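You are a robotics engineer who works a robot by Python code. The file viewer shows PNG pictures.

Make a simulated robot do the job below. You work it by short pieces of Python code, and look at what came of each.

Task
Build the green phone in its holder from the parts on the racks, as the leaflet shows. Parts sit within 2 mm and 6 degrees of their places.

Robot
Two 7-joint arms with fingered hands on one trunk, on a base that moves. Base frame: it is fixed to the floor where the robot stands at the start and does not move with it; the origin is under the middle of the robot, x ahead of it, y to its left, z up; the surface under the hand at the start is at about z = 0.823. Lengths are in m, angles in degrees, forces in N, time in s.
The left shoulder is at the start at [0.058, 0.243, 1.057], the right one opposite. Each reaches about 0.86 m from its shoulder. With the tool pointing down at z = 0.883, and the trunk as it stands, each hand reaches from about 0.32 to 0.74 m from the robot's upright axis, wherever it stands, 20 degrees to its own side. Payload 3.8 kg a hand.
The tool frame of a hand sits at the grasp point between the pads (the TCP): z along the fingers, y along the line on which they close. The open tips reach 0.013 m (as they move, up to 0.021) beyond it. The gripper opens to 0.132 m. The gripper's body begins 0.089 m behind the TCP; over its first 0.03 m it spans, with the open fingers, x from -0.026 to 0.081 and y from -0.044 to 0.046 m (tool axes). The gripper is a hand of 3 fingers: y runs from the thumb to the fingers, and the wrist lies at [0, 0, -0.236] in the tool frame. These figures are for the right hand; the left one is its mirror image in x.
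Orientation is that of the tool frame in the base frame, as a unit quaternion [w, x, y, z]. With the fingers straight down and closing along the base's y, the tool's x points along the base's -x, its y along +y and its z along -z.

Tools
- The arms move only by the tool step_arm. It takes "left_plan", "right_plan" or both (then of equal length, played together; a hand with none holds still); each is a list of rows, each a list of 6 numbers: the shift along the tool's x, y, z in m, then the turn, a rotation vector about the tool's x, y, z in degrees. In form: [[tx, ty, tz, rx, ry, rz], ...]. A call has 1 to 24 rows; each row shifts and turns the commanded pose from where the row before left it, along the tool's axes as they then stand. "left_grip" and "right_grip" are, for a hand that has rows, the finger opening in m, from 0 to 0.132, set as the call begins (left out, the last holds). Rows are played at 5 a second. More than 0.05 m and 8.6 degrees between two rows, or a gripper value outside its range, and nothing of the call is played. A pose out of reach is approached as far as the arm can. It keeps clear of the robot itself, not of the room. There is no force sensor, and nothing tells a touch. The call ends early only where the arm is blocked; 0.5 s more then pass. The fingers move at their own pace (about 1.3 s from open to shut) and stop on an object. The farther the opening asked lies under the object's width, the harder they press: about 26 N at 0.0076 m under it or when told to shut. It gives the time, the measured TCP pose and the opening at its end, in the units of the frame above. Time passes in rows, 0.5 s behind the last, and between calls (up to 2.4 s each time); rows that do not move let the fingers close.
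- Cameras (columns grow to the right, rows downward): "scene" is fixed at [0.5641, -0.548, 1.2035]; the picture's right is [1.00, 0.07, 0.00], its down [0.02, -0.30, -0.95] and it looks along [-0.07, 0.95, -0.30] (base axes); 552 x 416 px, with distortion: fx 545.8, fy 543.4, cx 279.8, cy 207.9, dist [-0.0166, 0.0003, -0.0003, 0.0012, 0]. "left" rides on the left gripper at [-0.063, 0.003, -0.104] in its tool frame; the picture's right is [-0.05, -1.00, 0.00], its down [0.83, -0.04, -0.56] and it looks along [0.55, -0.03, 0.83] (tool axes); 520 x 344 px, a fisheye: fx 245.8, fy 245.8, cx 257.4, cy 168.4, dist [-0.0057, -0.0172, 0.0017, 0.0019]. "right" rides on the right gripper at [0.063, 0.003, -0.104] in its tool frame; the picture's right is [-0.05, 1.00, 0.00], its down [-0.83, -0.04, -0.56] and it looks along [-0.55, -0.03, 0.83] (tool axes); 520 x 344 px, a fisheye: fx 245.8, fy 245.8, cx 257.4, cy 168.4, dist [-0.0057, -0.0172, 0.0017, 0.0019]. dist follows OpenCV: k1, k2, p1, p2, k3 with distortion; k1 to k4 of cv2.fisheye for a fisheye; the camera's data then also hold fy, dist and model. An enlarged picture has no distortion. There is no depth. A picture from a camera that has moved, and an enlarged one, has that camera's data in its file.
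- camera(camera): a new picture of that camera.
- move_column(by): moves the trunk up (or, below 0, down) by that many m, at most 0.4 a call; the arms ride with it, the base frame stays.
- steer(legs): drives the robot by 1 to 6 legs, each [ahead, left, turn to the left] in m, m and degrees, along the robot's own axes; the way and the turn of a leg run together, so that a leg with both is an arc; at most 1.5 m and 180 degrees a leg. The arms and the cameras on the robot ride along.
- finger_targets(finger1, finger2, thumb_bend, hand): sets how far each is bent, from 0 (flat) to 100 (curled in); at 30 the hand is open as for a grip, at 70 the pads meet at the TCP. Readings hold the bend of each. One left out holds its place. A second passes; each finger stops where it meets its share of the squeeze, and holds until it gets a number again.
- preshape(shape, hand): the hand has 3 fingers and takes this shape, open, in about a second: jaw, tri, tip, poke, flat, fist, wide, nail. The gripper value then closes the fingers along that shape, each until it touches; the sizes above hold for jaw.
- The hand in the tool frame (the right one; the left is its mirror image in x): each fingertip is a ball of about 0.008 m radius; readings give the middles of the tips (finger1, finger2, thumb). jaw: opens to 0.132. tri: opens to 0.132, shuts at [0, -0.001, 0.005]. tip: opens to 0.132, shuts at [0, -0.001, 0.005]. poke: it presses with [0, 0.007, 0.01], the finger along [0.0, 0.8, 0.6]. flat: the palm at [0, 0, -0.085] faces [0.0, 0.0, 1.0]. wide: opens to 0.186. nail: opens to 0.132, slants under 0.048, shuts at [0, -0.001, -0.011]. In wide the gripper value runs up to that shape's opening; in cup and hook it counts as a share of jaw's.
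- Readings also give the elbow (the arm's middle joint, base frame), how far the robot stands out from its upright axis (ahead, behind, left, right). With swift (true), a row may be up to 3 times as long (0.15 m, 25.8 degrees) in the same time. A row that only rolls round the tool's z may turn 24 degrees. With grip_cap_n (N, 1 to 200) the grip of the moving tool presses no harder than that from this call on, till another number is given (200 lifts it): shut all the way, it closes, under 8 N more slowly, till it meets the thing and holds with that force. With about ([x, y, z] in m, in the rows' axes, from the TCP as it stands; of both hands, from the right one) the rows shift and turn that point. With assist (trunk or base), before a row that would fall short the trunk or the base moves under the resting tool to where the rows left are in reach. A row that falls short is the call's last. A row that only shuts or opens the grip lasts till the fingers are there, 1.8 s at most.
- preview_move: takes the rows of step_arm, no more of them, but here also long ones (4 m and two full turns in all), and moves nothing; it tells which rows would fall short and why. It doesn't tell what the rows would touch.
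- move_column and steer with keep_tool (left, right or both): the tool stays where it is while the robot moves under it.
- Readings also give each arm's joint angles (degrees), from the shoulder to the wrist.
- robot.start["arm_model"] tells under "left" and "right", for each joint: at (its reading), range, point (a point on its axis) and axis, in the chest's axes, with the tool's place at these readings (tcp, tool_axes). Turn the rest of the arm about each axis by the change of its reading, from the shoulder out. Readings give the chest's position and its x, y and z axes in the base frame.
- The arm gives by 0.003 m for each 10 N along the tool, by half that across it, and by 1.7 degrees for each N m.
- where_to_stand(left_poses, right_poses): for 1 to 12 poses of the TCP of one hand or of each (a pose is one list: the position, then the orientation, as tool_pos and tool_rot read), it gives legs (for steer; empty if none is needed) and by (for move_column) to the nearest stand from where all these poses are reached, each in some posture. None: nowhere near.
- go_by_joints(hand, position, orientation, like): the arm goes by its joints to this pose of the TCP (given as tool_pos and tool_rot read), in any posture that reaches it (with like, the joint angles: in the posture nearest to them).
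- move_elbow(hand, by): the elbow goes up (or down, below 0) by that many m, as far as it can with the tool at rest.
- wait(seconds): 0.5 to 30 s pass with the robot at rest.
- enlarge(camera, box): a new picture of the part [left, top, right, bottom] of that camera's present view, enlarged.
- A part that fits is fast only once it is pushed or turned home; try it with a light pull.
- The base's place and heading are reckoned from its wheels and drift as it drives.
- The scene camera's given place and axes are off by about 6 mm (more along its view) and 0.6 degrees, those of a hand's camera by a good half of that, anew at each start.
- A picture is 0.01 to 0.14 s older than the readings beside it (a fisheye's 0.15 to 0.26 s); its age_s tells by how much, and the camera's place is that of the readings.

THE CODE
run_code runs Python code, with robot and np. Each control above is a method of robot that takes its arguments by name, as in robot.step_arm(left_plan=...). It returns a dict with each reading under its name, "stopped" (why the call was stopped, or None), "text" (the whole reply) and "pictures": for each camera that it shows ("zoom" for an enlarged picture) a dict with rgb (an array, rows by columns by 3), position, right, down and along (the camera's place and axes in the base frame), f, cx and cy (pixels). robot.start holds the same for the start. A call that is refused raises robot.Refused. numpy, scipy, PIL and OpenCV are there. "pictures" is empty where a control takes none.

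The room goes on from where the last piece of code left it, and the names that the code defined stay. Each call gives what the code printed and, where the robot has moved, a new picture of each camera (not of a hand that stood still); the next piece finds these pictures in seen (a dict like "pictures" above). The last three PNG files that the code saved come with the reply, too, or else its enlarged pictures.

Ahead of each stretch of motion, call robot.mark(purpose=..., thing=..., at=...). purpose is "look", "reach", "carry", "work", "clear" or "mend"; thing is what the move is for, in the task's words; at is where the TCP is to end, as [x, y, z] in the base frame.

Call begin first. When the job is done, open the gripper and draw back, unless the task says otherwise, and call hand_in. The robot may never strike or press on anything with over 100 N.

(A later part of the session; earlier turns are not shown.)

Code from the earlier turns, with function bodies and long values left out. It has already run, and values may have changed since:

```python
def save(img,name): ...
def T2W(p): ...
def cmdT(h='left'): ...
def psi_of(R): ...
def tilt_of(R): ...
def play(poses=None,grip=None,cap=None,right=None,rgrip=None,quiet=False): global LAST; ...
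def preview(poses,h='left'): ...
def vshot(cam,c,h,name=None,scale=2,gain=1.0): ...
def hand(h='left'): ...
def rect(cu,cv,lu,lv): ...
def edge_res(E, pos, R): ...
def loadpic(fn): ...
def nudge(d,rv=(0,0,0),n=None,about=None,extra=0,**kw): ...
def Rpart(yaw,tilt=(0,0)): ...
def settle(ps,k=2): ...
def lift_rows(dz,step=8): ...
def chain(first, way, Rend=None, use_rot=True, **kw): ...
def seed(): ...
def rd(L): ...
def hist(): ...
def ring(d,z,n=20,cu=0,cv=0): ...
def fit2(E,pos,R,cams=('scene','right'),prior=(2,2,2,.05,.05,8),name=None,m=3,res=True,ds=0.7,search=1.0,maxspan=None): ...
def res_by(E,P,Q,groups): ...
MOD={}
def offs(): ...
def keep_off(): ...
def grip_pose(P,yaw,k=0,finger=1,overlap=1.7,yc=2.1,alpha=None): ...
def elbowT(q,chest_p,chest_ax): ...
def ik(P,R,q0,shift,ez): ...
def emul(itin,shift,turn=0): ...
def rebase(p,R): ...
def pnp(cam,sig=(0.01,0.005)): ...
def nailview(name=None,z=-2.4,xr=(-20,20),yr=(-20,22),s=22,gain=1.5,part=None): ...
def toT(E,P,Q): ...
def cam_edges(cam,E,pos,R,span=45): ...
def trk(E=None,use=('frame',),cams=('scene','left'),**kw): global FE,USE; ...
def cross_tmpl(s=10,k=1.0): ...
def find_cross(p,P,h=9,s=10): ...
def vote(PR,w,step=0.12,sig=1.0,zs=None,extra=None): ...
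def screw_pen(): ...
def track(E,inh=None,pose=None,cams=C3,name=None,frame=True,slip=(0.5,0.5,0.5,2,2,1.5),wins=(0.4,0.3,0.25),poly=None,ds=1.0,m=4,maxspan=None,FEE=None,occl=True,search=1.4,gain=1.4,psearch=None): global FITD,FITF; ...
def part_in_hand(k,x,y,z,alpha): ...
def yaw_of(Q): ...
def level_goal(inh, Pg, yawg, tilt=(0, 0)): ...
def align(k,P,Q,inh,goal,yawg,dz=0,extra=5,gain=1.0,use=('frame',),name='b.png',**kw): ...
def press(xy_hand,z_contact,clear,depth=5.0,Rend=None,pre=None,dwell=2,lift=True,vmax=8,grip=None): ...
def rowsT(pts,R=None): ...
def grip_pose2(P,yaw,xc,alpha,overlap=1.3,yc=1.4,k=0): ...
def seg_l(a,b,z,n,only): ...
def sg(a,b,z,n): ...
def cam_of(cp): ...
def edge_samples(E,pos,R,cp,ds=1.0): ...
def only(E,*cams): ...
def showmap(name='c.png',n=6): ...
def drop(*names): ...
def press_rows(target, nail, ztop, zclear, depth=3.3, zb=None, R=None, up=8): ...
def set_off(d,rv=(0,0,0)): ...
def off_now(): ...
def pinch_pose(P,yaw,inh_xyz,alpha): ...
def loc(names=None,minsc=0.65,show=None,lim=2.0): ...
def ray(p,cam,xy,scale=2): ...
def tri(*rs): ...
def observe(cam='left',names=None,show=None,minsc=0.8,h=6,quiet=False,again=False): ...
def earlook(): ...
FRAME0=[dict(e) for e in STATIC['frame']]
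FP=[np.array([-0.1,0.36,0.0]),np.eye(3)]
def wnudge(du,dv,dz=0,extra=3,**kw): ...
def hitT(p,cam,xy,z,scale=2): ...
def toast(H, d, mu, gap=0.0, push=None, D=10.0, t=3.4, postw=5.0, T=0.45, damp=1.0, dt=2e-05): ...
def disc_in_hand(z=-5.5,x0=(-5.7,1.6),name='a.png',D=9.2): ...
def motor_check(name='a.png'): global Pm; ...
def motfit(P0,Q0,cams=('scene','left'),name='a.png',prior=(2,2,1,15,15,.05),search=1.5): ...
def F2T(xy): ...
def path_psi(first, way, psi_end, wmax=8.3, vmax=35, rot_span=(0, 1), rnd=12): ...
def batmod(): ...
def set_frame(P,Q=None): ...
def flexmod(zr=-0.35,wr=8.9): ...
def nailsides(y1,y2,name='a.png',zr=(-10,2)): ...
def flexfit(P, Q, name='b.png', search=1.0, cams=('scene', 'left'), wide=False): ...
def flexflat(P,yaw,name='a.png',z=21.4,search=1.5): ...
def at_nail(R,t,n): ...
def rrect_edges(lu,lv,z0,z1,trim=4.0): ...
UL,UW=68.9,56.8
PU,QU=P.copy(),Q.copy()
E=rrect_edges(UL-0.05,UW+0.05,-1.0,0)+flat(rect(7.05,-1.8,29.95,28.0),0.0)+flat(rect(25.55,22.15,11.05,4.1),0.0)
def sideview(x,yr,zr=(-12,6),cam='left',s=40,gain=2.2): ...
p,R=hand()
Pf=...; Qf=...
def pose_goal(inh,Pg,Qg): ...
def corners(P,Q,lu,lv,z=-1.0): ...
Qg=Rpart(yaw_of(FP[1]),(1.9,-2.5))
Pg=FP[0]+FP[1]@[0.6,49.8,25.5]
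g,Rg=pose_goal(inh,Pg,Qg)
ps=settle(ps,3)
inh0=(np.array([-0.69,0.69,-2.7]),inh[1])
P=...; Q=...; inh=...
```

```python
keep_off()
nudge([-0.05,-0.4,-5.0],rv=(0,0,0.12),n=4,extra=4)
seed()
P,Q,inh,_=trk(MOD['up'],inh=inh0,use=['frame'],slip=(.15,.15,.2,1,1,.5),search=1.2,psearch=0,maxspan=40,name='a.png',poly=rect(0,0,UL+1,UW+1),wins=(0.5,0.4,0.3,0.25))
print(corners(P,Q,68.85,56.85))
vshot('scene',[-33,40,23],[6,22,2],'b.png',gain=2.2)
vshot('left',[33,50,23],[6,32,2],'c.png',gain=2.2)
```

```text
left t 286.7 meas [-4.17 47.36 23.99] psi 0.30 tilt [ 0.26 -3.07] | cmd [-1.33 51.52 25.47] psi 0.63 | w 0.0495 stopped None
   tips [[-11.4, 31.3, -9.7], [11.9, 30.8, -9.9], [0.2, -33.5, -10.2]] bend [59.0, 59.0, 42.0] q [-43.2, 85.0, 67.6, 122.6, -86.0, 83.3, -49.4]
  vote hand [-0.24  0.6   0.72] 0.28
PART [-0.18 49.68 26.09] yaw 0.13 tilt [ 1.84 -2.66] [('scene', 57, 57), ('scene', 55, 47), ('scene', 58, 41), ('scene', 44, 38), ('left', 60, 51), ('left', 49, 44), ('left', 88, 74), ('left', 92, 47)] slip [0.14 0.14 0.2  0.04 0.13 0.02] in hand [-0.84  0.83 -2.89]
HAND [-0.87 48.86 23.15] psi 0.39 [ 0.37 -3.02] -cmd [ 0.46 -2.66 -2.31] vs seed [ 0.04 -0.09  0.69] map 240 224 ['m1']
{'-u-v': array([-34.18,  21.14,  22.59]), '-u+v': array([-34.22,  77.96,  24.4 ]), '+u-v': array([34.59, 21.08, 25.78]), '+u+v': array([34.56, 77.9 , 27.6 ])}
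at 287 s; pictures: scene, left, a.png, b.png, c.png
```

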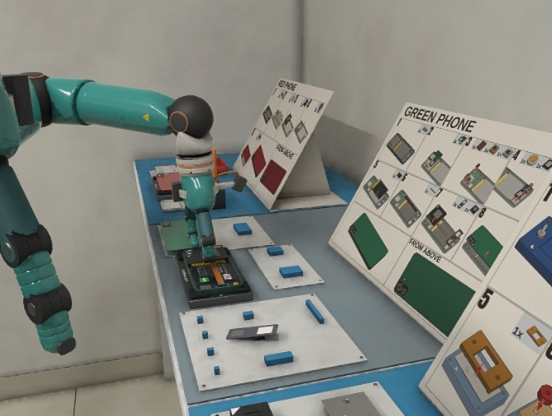

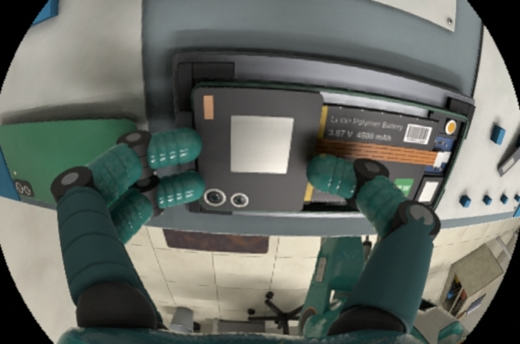

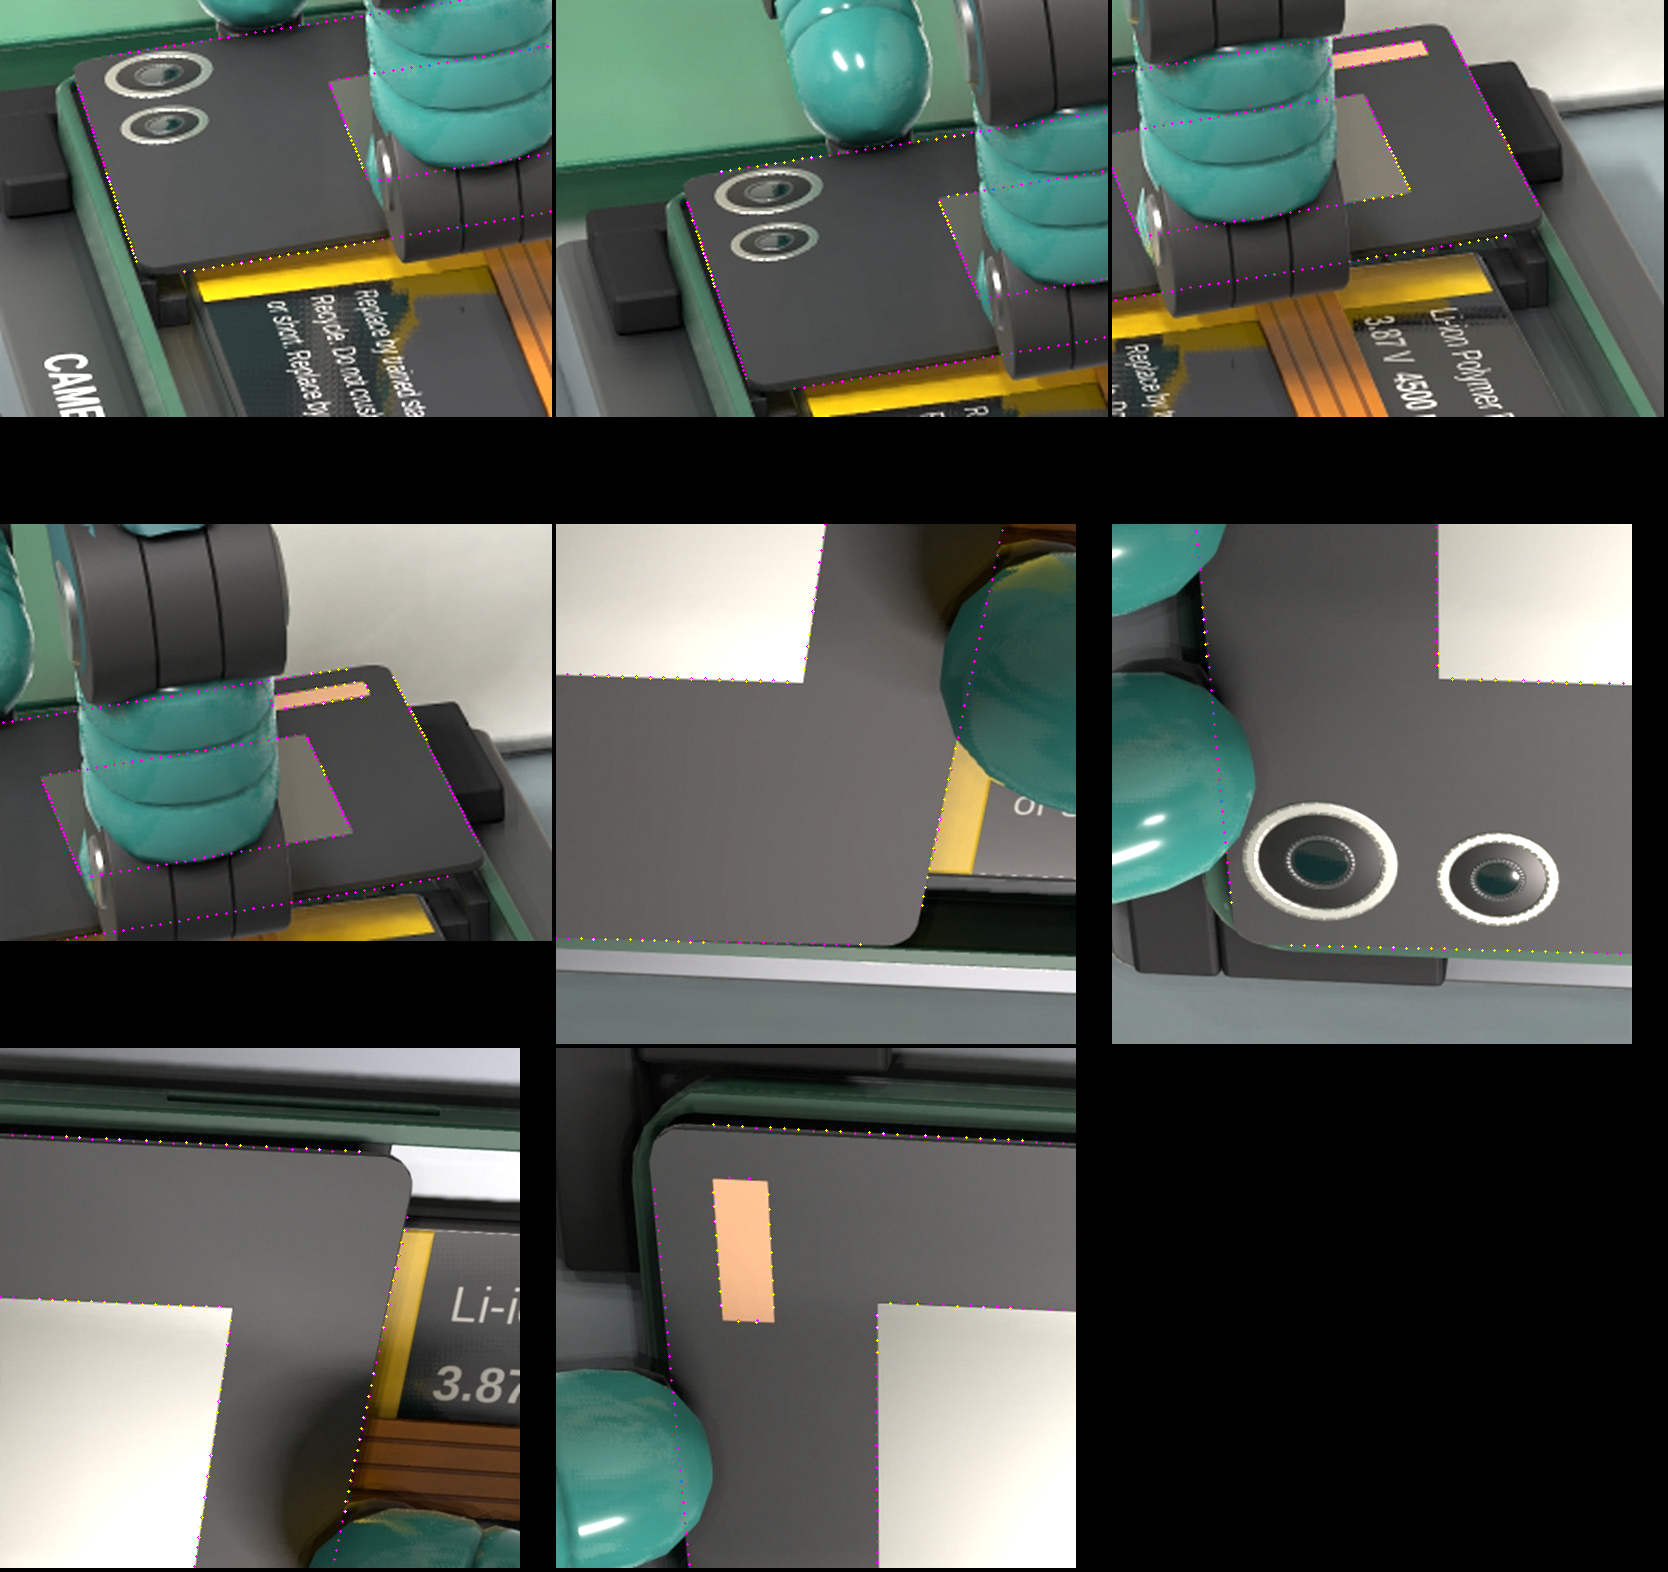

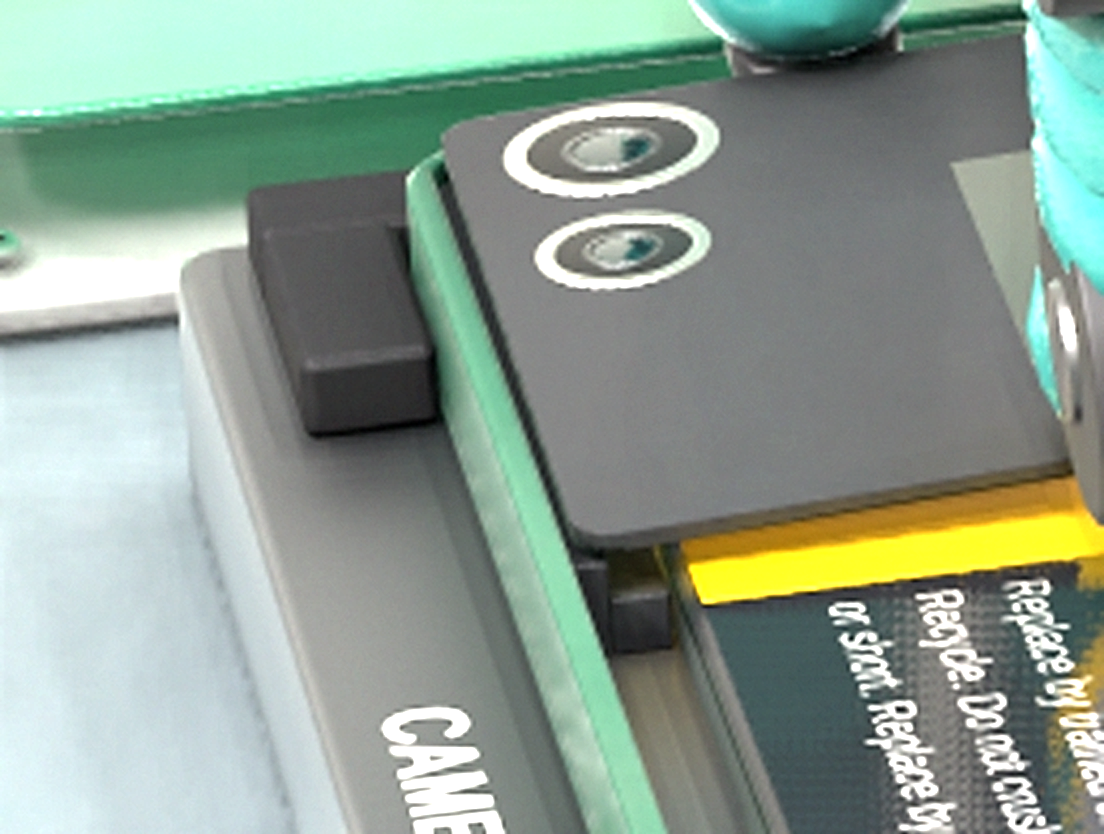

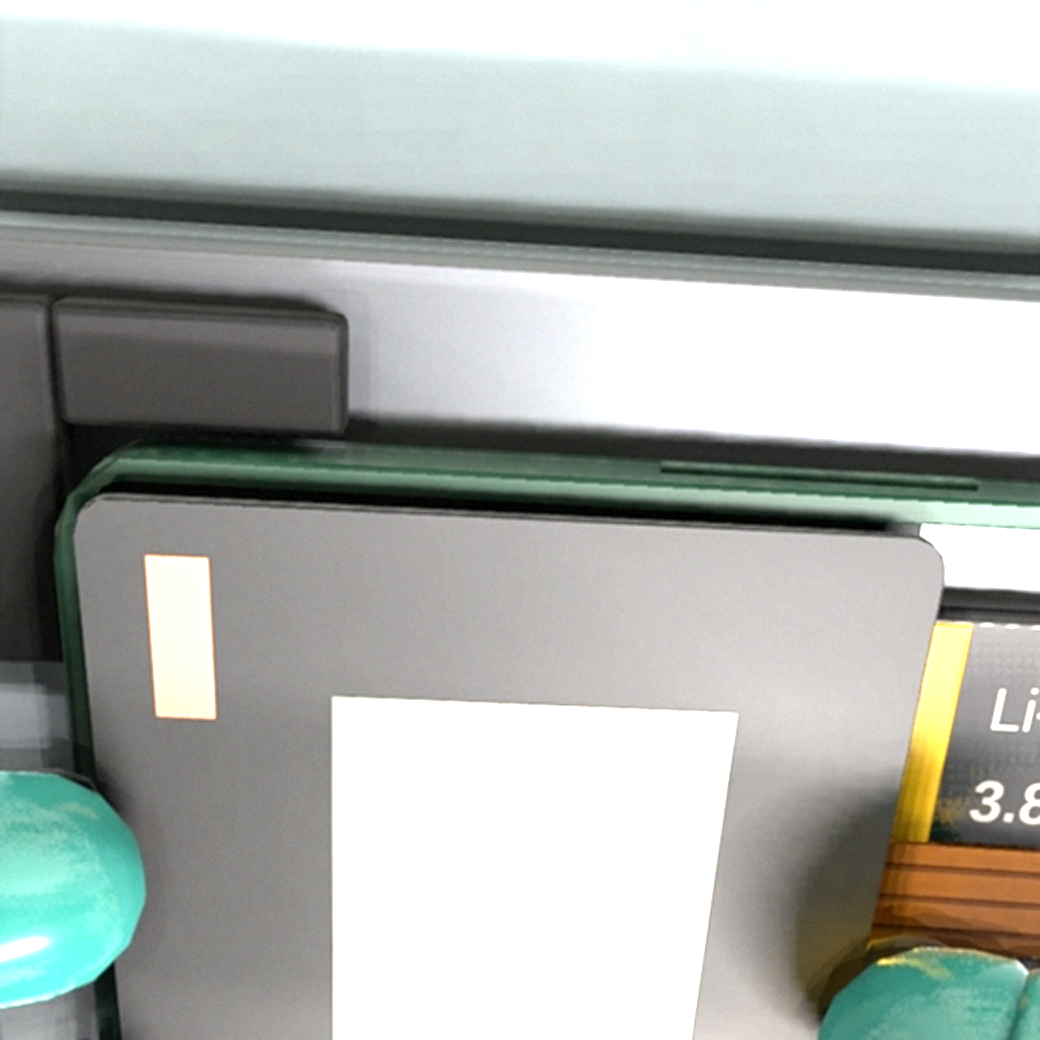

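```python
keep_off()
nudge([-0.35,0.2,-0.7],n=1,extra=3)
seed()
P,Q,inh,_=trk(MOD['up'],inh=inh0,use=['frame'],slip=(.15,.15,.2,1,1,.5),search=1.0,psearch=0,maxspan=40,poly=rect(0,0,UL+1,UW+1),wins=(0.5,0.4,0.3,0.25))
print(corners(P,Q,68.85,56.85))
vshot('scene',[-33,40,23],[6,22,2],'b.png',gain=2.2)
```

```text
left t 287.6 meas [-3.5  48.29 24.79] psi 0.41 tilt [ 0.19 -2.83] | cmd [-1.68 51.72 24.77] psi 0.63 | w 0.0495 stopped None
   tips [[-11.4, 31.3, -9.7], [11.9, 30.8, -9.9], [0.2, -33.5, -10.2]] bend [59.0, 59.0, 42.0] q [-43.2, 85.1, 67.4, 122.6, -86.1, 83.1, -49.4]
  vote hand [ 0.08 -0.16 -0.28] 0.36
PART [-0.17 49.82 25.15] yaw 0.23 tilt [ 1.78 -2.34] [('scene', 53, 52), ('scene', 54, 52), ('scene', 47, 37), ('scene', 39, 34), ('left', 62, 56), ('left', 52, 36), ('left', 87, 75), ('left', 93, 48)] slip [ 0.14  0.14  0.2  -0.02  0.5   0.14] in hand [-0.84  0.83 -2.89]
HAND [-0.85 49.   22.21] psi 0.37 [ 0.37 -3.08] -cmd [ 0.83 -2.73 -2.55] vs seed [ 0.36 -0.06 -0.24] map 368 286 ['m1']
{'-u-v': array([-34.14,  21.21,  21.86]), '-u+v': array([-34.26,  78.03,  23.62]), '+u-v': array([34.65, 21.27, 24.68]), '+u+v': array([34.53, 78.09, 26.43])}
at 288 s; pictures: scene, b.png
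```

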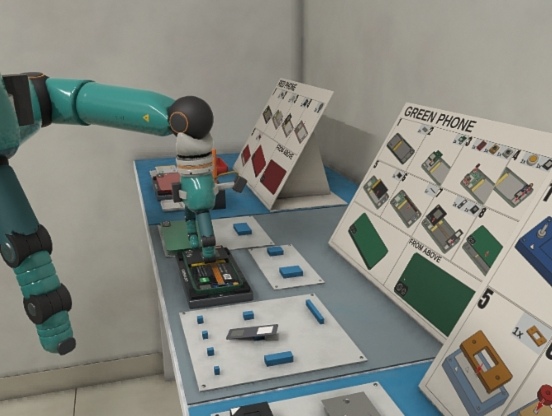

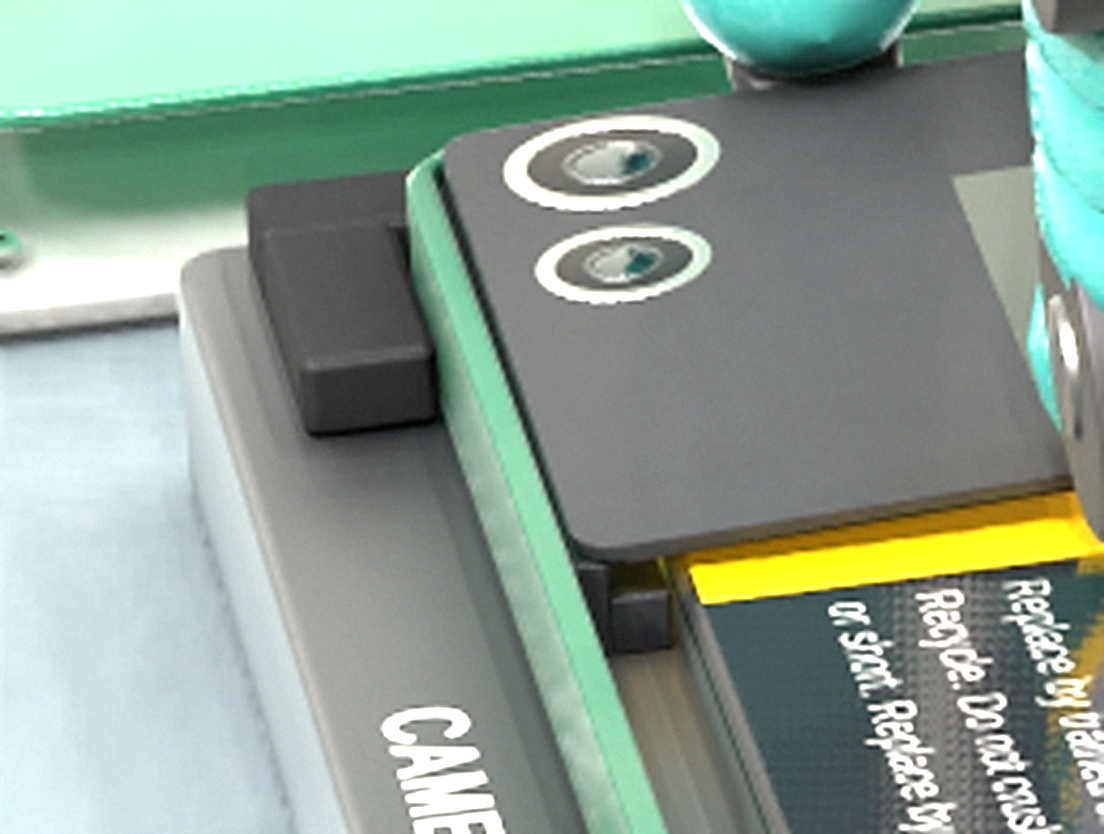

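```python
keep_off()
nudge([-0.5,0.0,0.0],n=1,extra=3)
seed()
P,Q,inh,_=trk(MOD['up'],inh=(inh0[0],inh[1]),use=['frame'],slip=(.15,.15,.2,1,1,.5),search=1.0,psearch=0,maxspan=40,poly=rect(0,0,UL+1,UW+1),wins=(0.5,0.4,0.3,0.25))
print(corners(P,Q,68.85,56.85))
vshot('scene',[-33,40,23],[6,22,2],'b.png',gain=2.2)
```

```text
left t 288.5 meas [-3.27 47.77 24.39] psi 0.41 tilt [ 0.26 -3.07] | cmd [-2.18 51.72 24.77] psi 0.63 | w 0.0495 stopped None
   tips [[-11.4, 31.3, -9.7], [11.9, 30.8, -9.9], [0.2, -33.5, -10.2]] bend [59.0, 59.0, 42.0] q [-43.2, 84.9, 67.4, 122.8, -86.1, 83.2, -49.4]
  vote hand [-0.04  0.2   0.2 ] 0.44
PART [-0.75 50.02 25.17] yaw 0.24 tilt [ 1.8  -2.39] [('scene', 55, 48), ('scene', 45, 36), ('scene', 58, 55), ('scene', 43, 43), ('left', 60, 51), ('left', 52, 45), ('left', 87, 75), ('left', 93, 54)] slip [ 0.15  0.14  0.13 -0.01 -0.05  0.02] in hand [-0.85  0.83 -2.82]
HAND [-1.44 49.21 22.3 ] psi 0.37 [ 0.4  -3.08] -cmd [ 0.74 -2.52 -2.46] vs seed [-0.09  0.21  0.09] map 394 314 ['m1']
{'-u-v': array([-34.71,  21.41,  21.85]), '-u+v': array([-34.84,  78.24,  23.62]), '+u-v': array([34.08, 21.48, 24.73]), '+u+v': array([33.95, 78.31, 26.5 ])}
at 289 s; pictures: scene, b.png
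```

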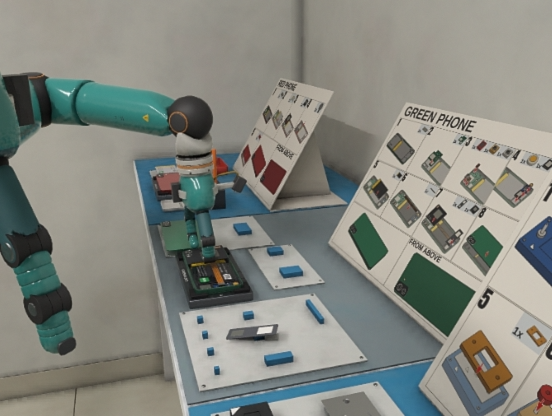

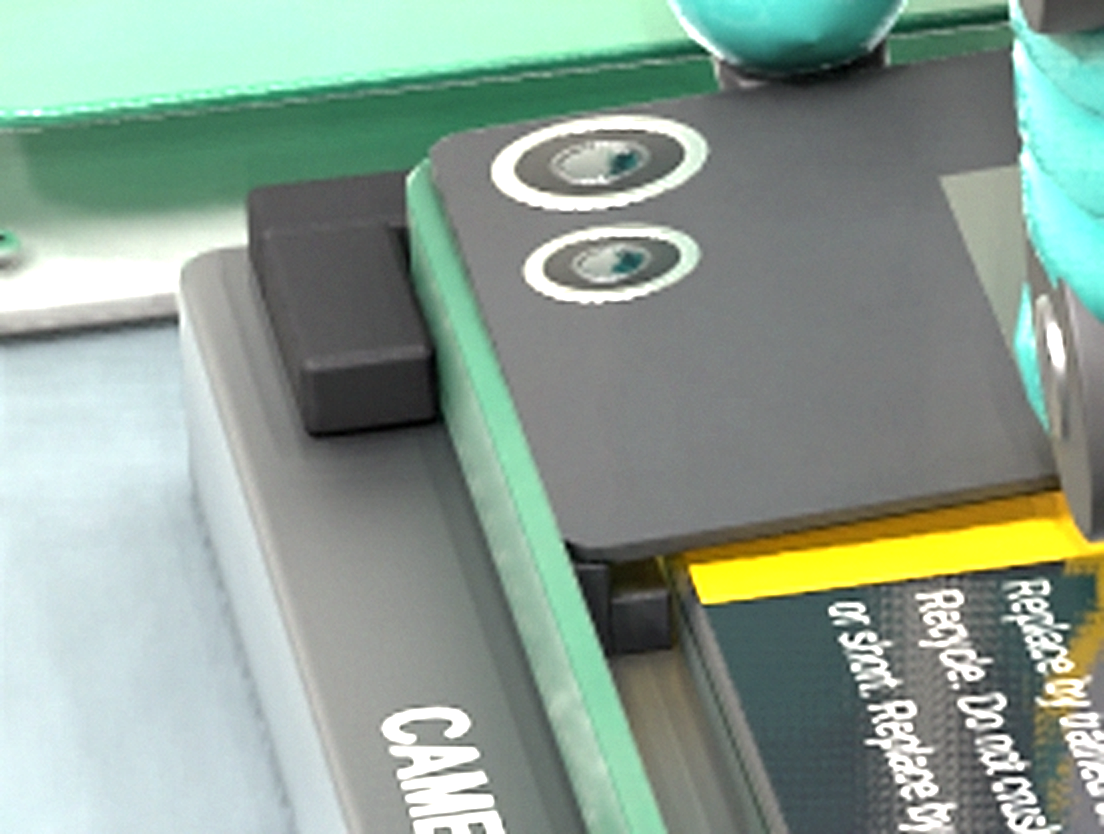

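```python
keep_off()
robot.mark(purpose='clear',thing='upper inner cover',at=T2W(hand()[0]+[0,0,8]).tolist())
c,Rc=cmdT()
play([(c,Rc),(c,Rc),(c+[0,0,3],Rc),(c+[0,0,8],Rc),(c+[0,0,8],Rc),(c+[0,0,8],Rc)],grip=51.5,cap=200)
seed()
P,Q,_,_=trk(MOD['up'],pose=(FP[0]+FP[1]@[-0.3,49.8,22.7],FP[1].copy()),use=['frame'],slip=(1,1,1,2,2,1),search=1.2,psearch=1.2,maxspan=40,name='a.png',poly=rect(0,0,UL+1,UW+1),wins=(0.5,0.4,0.3,0.25))
print(corners(P,Q,68.85,56.85))
vshot('scene',[-33,50,23],[6,30,2],'b.png',gain=2.2)
vshot('scene',[30,50,23],[6,30,2],'c.png',gain=2.2)
```

```text
left t 289.9 meas [-4.83 49.   32.49] psi 0.40 tilt [ 0.15 -3.05] | cmd [-2.18 51.72 32.77] psi 0.63 | w 0.0508 stopped None
   tips [[-12.6, 32.1, -9.1], [12.0, 33.1, -8.8], [-0.5, -35.1, -10.3]] bend [58.0, 57.0, 42.0] q [-42.8, 84.6, 68.9, 122.7, -85.3, 84.9, -49.5]
  vote hand [-0.12  0.48  0.6 ] 0.44  vote part [-0.    0.12  0.24] 0.49
PART [-0.64 50.13 23.09] yaw 0.15 tilt [ 0.5  -0.04] [('scene', 73, 44), ('scene', 65, 47), ('scene', 71, 59), ('scene', 55, 36), ('left', 76, 76), ('left', 63, 62), ('left', 90, 89), ('left', 100, 83)] slip [-0.02  0.14  0.39  0.5  -0.04 -0.03] in hand [-0.87  0.97  8.38]
HAND [-1.96 49.08 31.4 ] psi 0.28 [ 0.52 -3.12] -cmd [ 0.22 -2.64 -1.36] vs seed [-0.52 -0.13  1.1 ] map 440 359 ['m1']
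{'-u-v': array([-34.75,  21.54,  21.82]), '-u+v': array([-34.73,  78.39,  22.31]), '+u-v': array([34.1 , 21.51, 21.87]), '+u+v': array([34.12, 78.36, 22.36])}
at 290 s; pictures: scene, left, a.png, b.png, c.png
```

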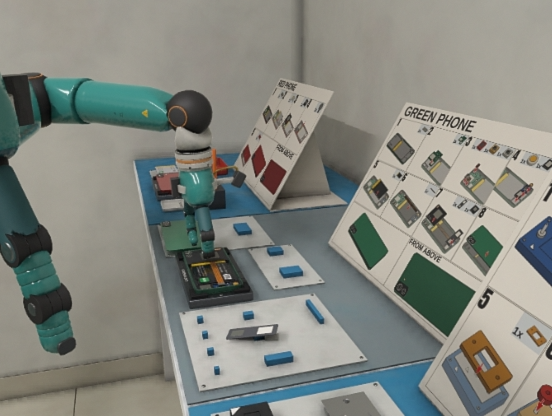

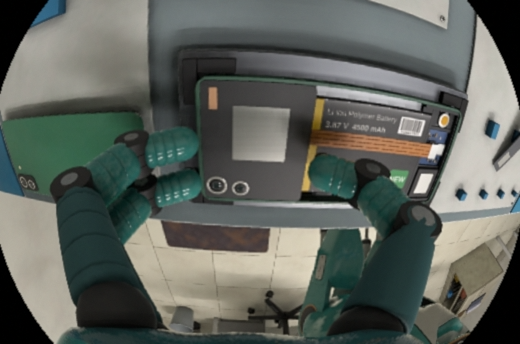

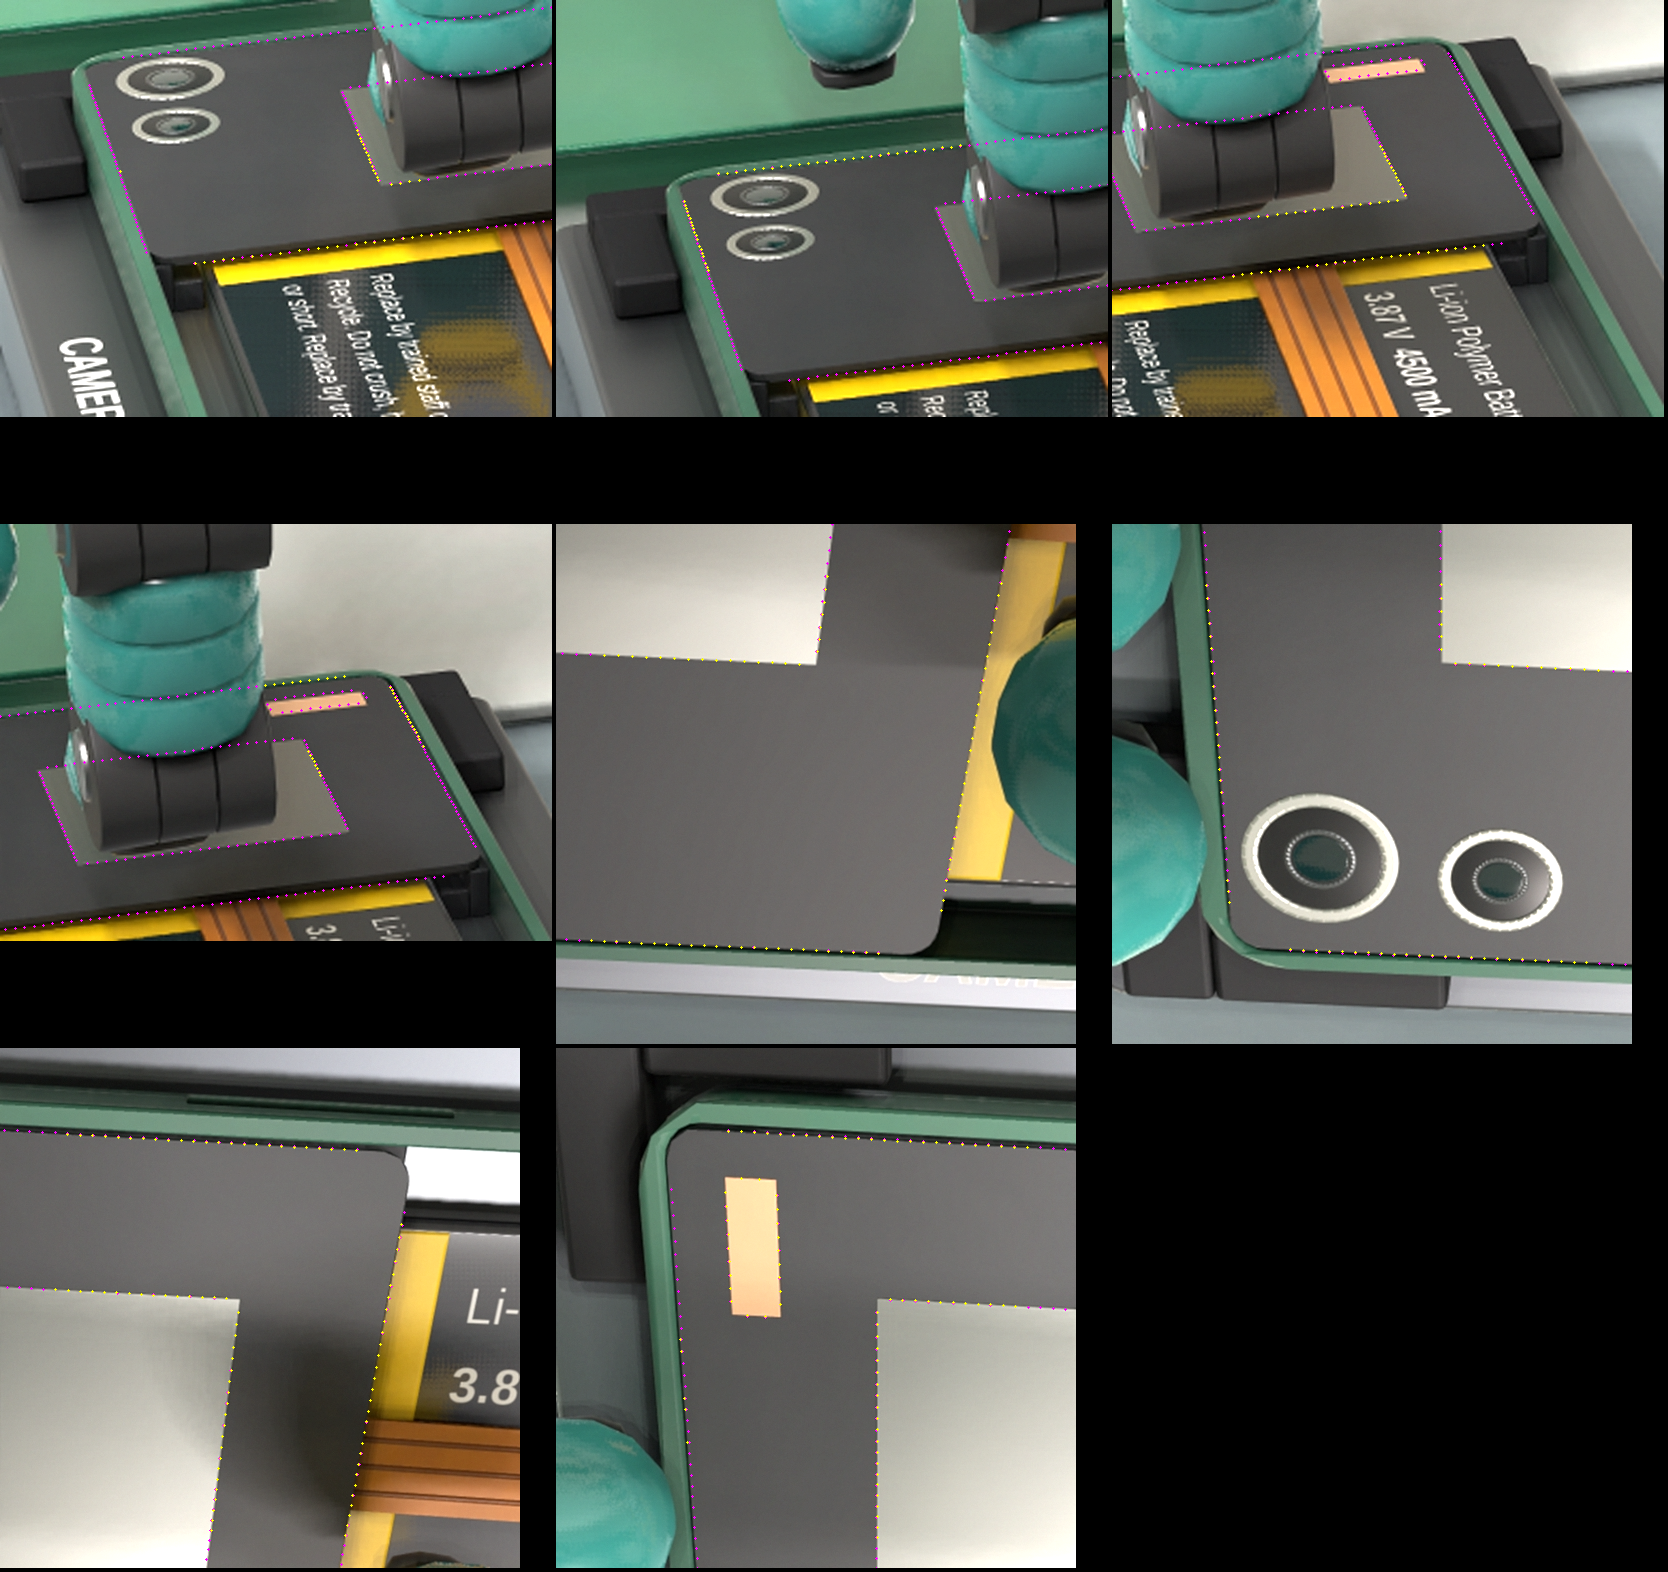

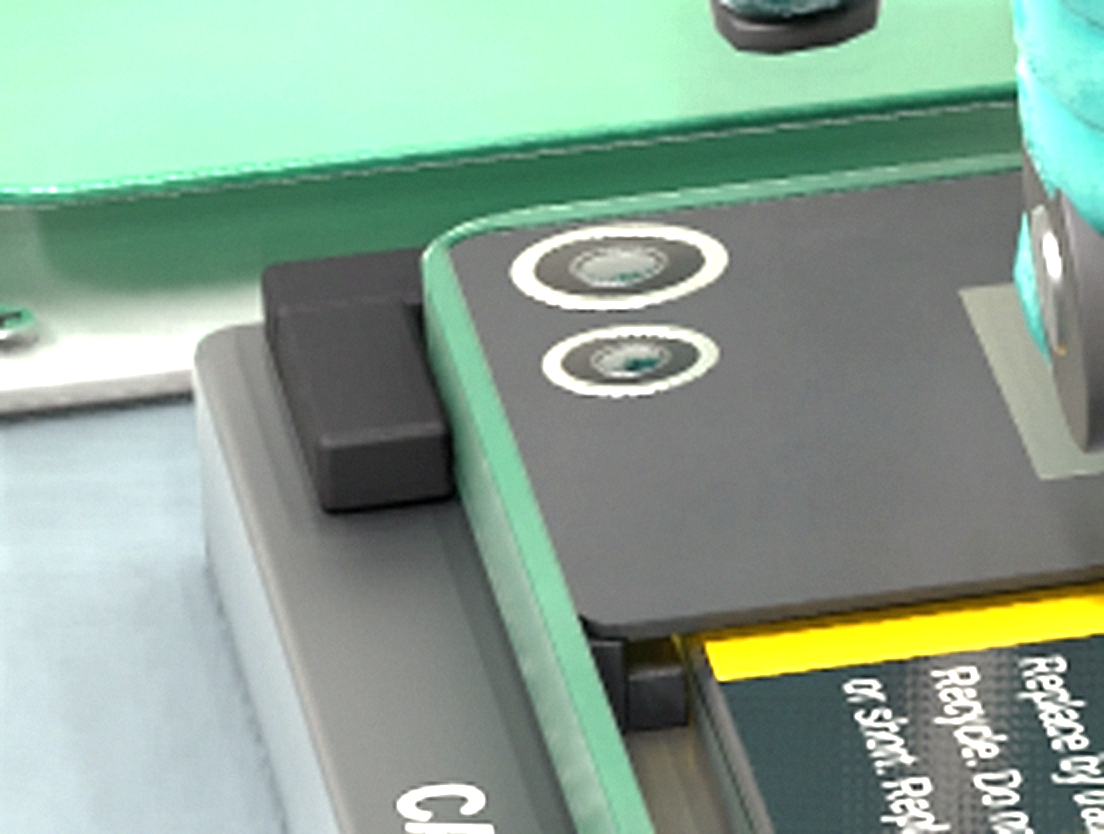

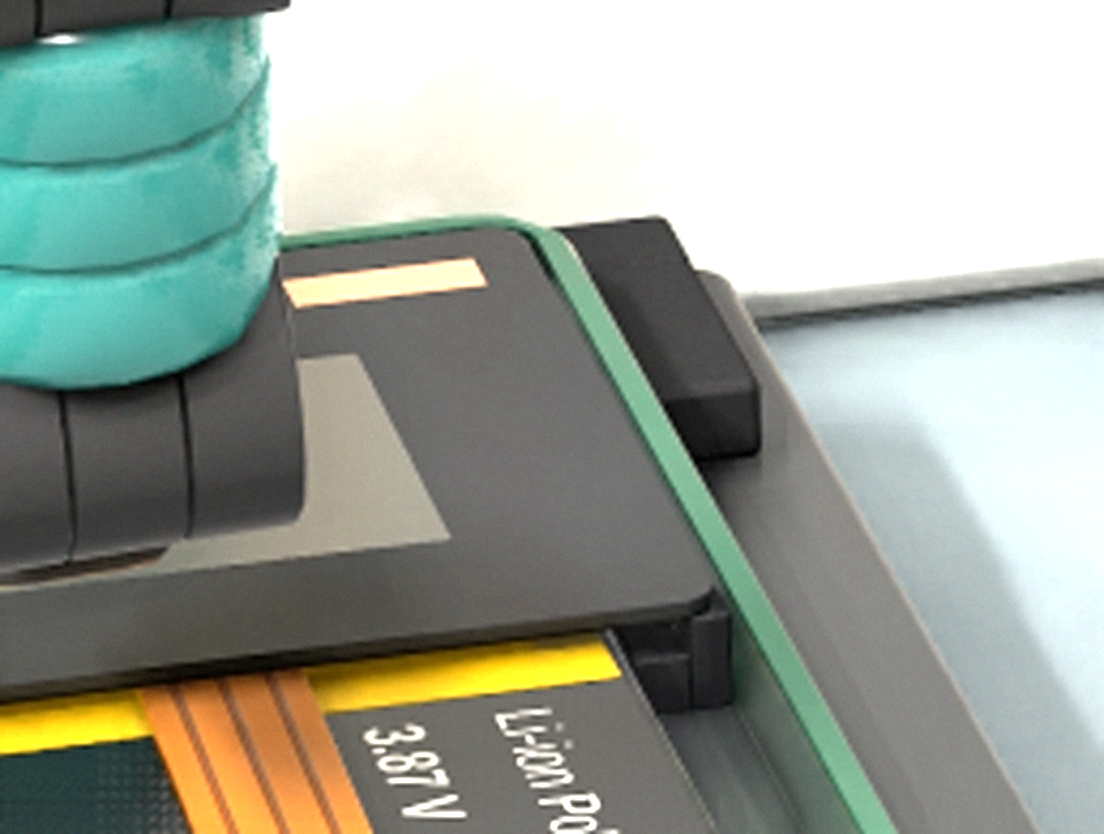

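```python
keep_off()
Eu=[e for i,e in enumerate(MOD['up']) if i>=3]+ring(12.1,0.0,cu=-25.55,cv=21.35)+ring(9.7,0.0,cu=-26.85,cv=7.5)
Pf,Qf,_,_=track([e for e in FRAME0 if e['z1']>22],pose=(FP[0].copy(),FP[1].copy()),cams=['scene'],frame=False,maxspan=45,slip=(1,1,.01,.01,.01,.5),search=0)
P,Q,_,_=trk([e for i,e in enumerate(MOD['up']) if i>=3]+only([MOD['up'][i] for i in (0,1,2)],'left'),pose=(P-[0,0,0.2],FP[1].copy()),use=['frame'],slip=(1,1,1,2,2,1),search=0,psearch=0,maxspan=40,name='a.png',poly=rect(0,0,UL+1,UW+1),wins=(0.4,0.3,0.25),ds=0.6)
print(corners(P,Q,68.85,56.85))
```

```text
PART [-0.2   0.26  0.01] yaw 0.18 tilt [-0.01 -0.02] [('scene', 59, 59), ('scene', 42, 42), ('scene', 42, 42), ('scene', 57, 56), ('scene', 59, 55), ('scene', 42, 42), ('scene', 42, 42), ('scene', 31, 31)] slip [-0.03  0.07  0.01 -0.01 -0.02  0.  ] in hand [  0.21 -49.09  31.01]
HAND [-1.91 49.07 31.42] psi 0.28 [ 0.52 -3.12] -cmd [ 0.27 -2.65 -1.35] vs seed [ 0.05 -0.01  0.02] map 0 0 ['m1']
PART [-0.69 50.18 22.92] yaw 0.17 tilt [ 0.15 -0.07] [('scene', 84, 78), ('scene', 23, 23), ('scene', 110, 105), ('scene', 64, 64), ('left', 127, 122), ('left', 121, 112), ('left', 151, 150), ('left', 175, 130)] slip [-0.05  0.05  0.03  0.15 -0.07 -0.01] in hand [-0.84  1.    8.44]
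HAND [-1.99 49.11 31.29] psi 0.29 [ 0.46 -3.11] -cmd [ 0.19 -2.62 -1.48] vs seed [-0.03  0.03 -0.12] map 435 362 ['m1']
{'-u-v': array([-34.79,  21.57,  21.8 ]), '-u+v': array([-34.78,  78.42,  21.94]), '+u-v': array([34.06, 21.56, 21.89]), '+u+v': array([34.07, 78.41, 22.03])}
at 290 s; pictures: a.png
```

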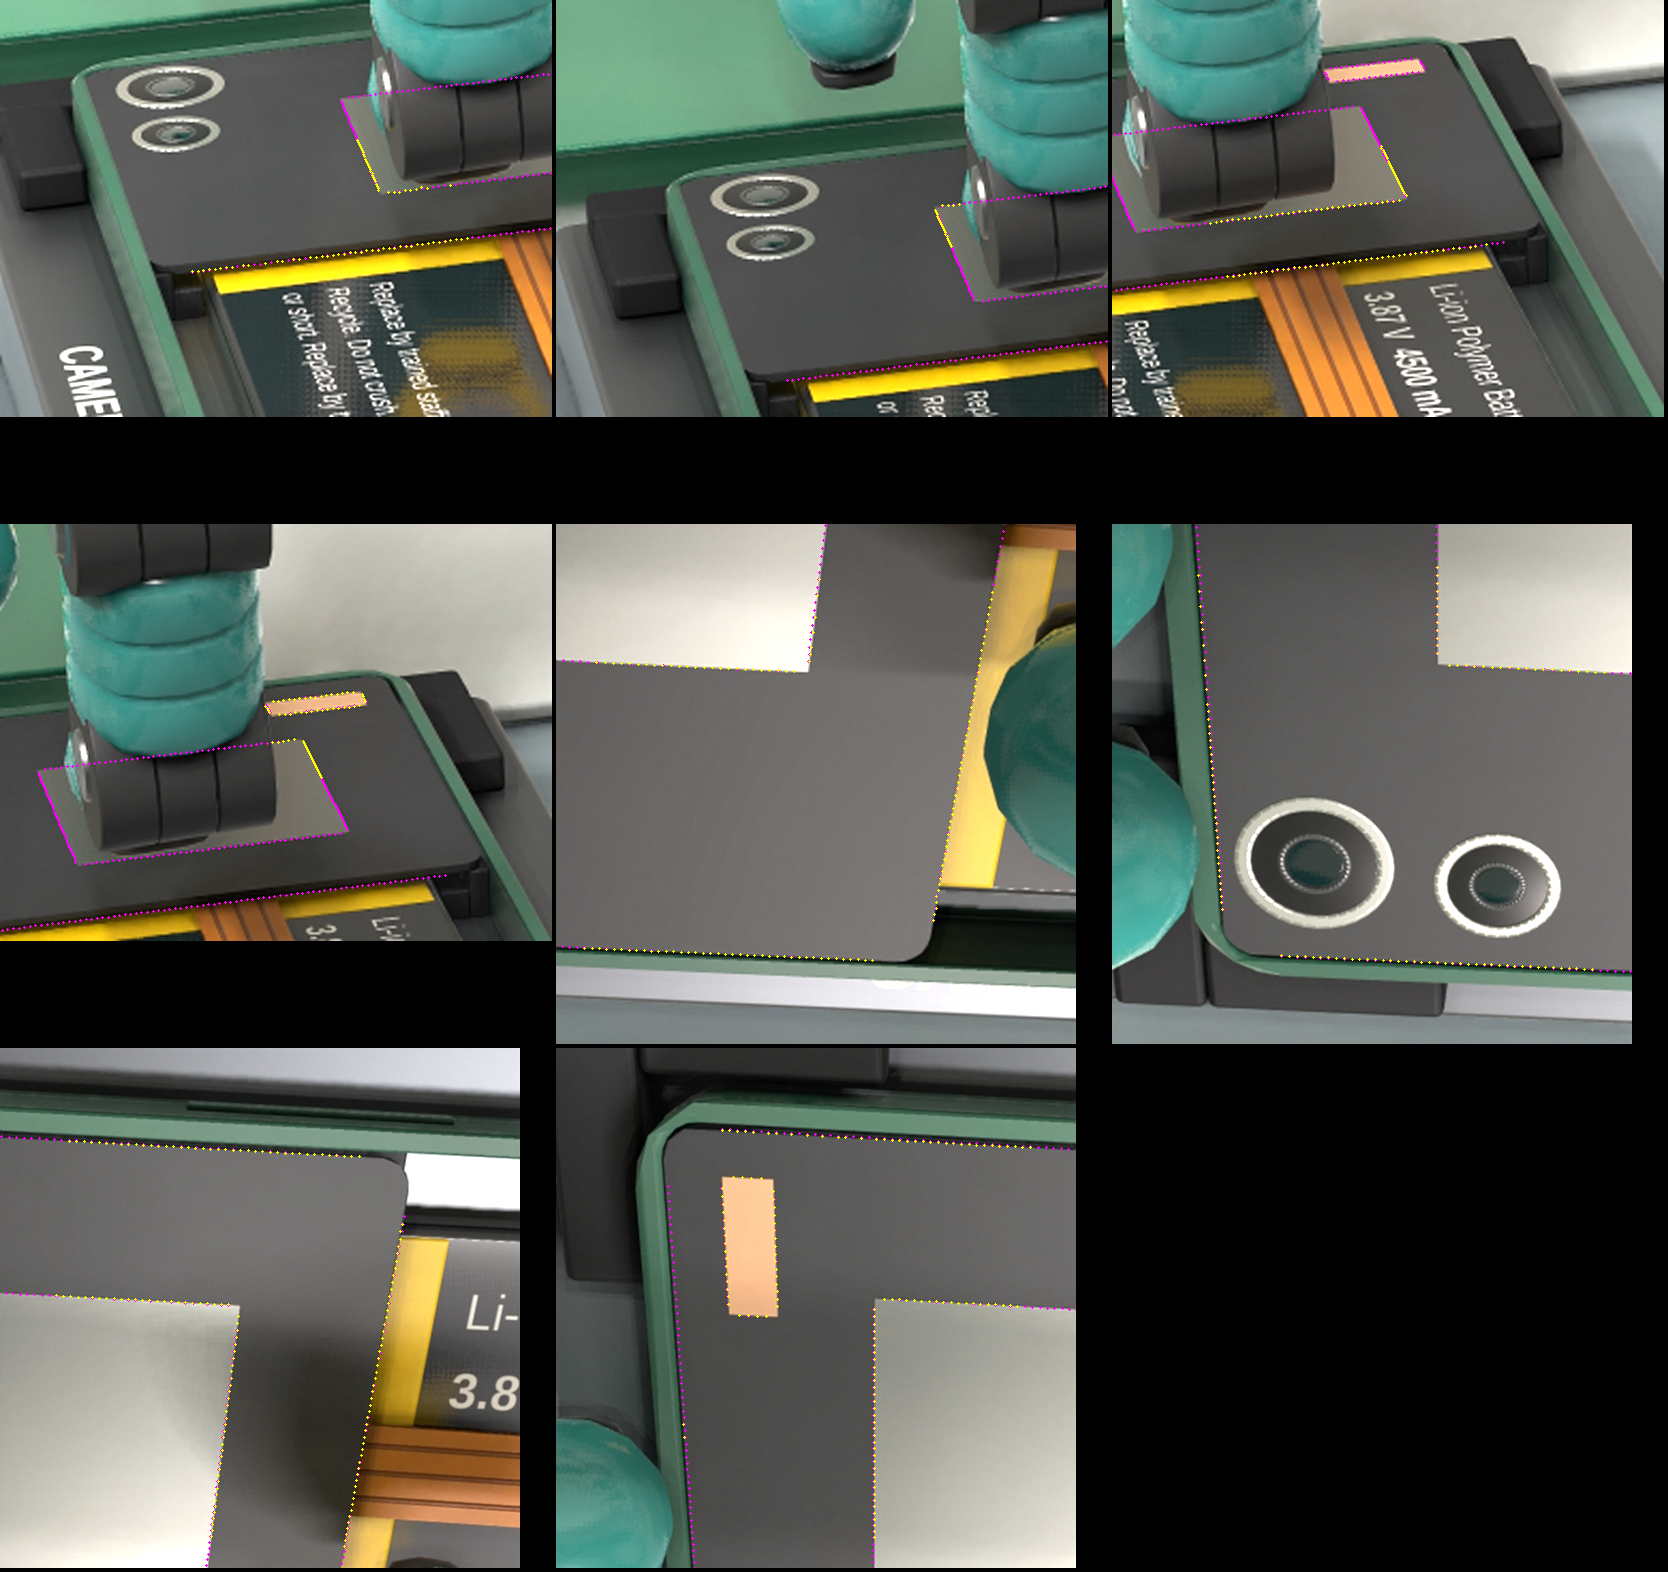

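```python
set_frame(Pf,Qf); keep_off()
PUP,QUP=P.copy(),Q.copy()
ps_,_=vshot('scene',[21,-200,8],[38,24,6],'a.png',gain=1.3)
pr_,_=vshot('right',[21,-200,8],[38,24,6],'b.png',gain=1.3)
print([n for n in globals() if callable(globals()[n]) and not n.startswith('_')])
```

```text
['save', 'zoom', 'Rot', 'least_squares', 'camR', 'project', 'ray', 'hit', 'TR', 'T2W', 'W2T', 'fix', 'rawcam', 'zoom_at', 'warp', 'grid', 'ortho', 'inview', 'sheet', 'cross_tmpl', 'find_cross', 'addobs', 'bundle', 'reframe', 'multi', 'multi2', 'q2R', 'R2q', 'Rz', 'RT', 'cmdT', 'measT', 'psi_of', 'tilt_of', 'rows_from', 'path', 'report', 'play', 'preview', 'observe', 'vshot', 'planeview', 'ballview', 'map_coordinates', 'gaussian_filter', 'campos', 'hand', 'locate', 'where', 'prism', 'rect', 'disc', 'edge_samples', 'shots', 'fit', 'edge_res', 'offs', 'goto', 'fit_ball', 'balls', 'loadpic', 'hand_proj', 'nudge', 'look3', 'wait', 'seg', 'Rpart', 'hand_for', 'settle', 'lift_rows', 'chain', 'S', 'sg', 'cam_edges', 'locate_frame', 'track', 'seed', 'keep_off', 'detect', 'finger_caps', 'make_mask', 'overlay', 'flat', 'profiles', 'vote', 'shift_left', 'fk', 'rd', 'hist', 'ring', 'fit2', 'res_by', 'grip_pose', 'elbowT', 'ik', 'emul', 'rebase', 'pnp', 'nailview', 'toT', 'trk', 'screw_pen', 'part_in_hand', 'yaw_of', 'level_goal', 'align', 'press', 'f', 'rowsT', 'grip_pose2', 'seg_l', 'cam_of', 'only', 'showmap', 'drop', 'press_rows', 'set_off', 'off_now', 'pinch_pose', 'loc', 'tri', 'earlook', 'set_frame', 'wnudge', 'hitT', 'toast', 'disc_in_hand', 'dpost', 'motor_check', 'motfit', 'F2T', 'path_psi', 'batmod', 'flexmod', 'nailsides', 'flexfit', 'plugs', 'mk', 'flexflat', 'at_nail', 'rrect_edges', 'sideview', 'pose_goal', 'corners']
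at 290 s; pictures: a.png, b.png
```

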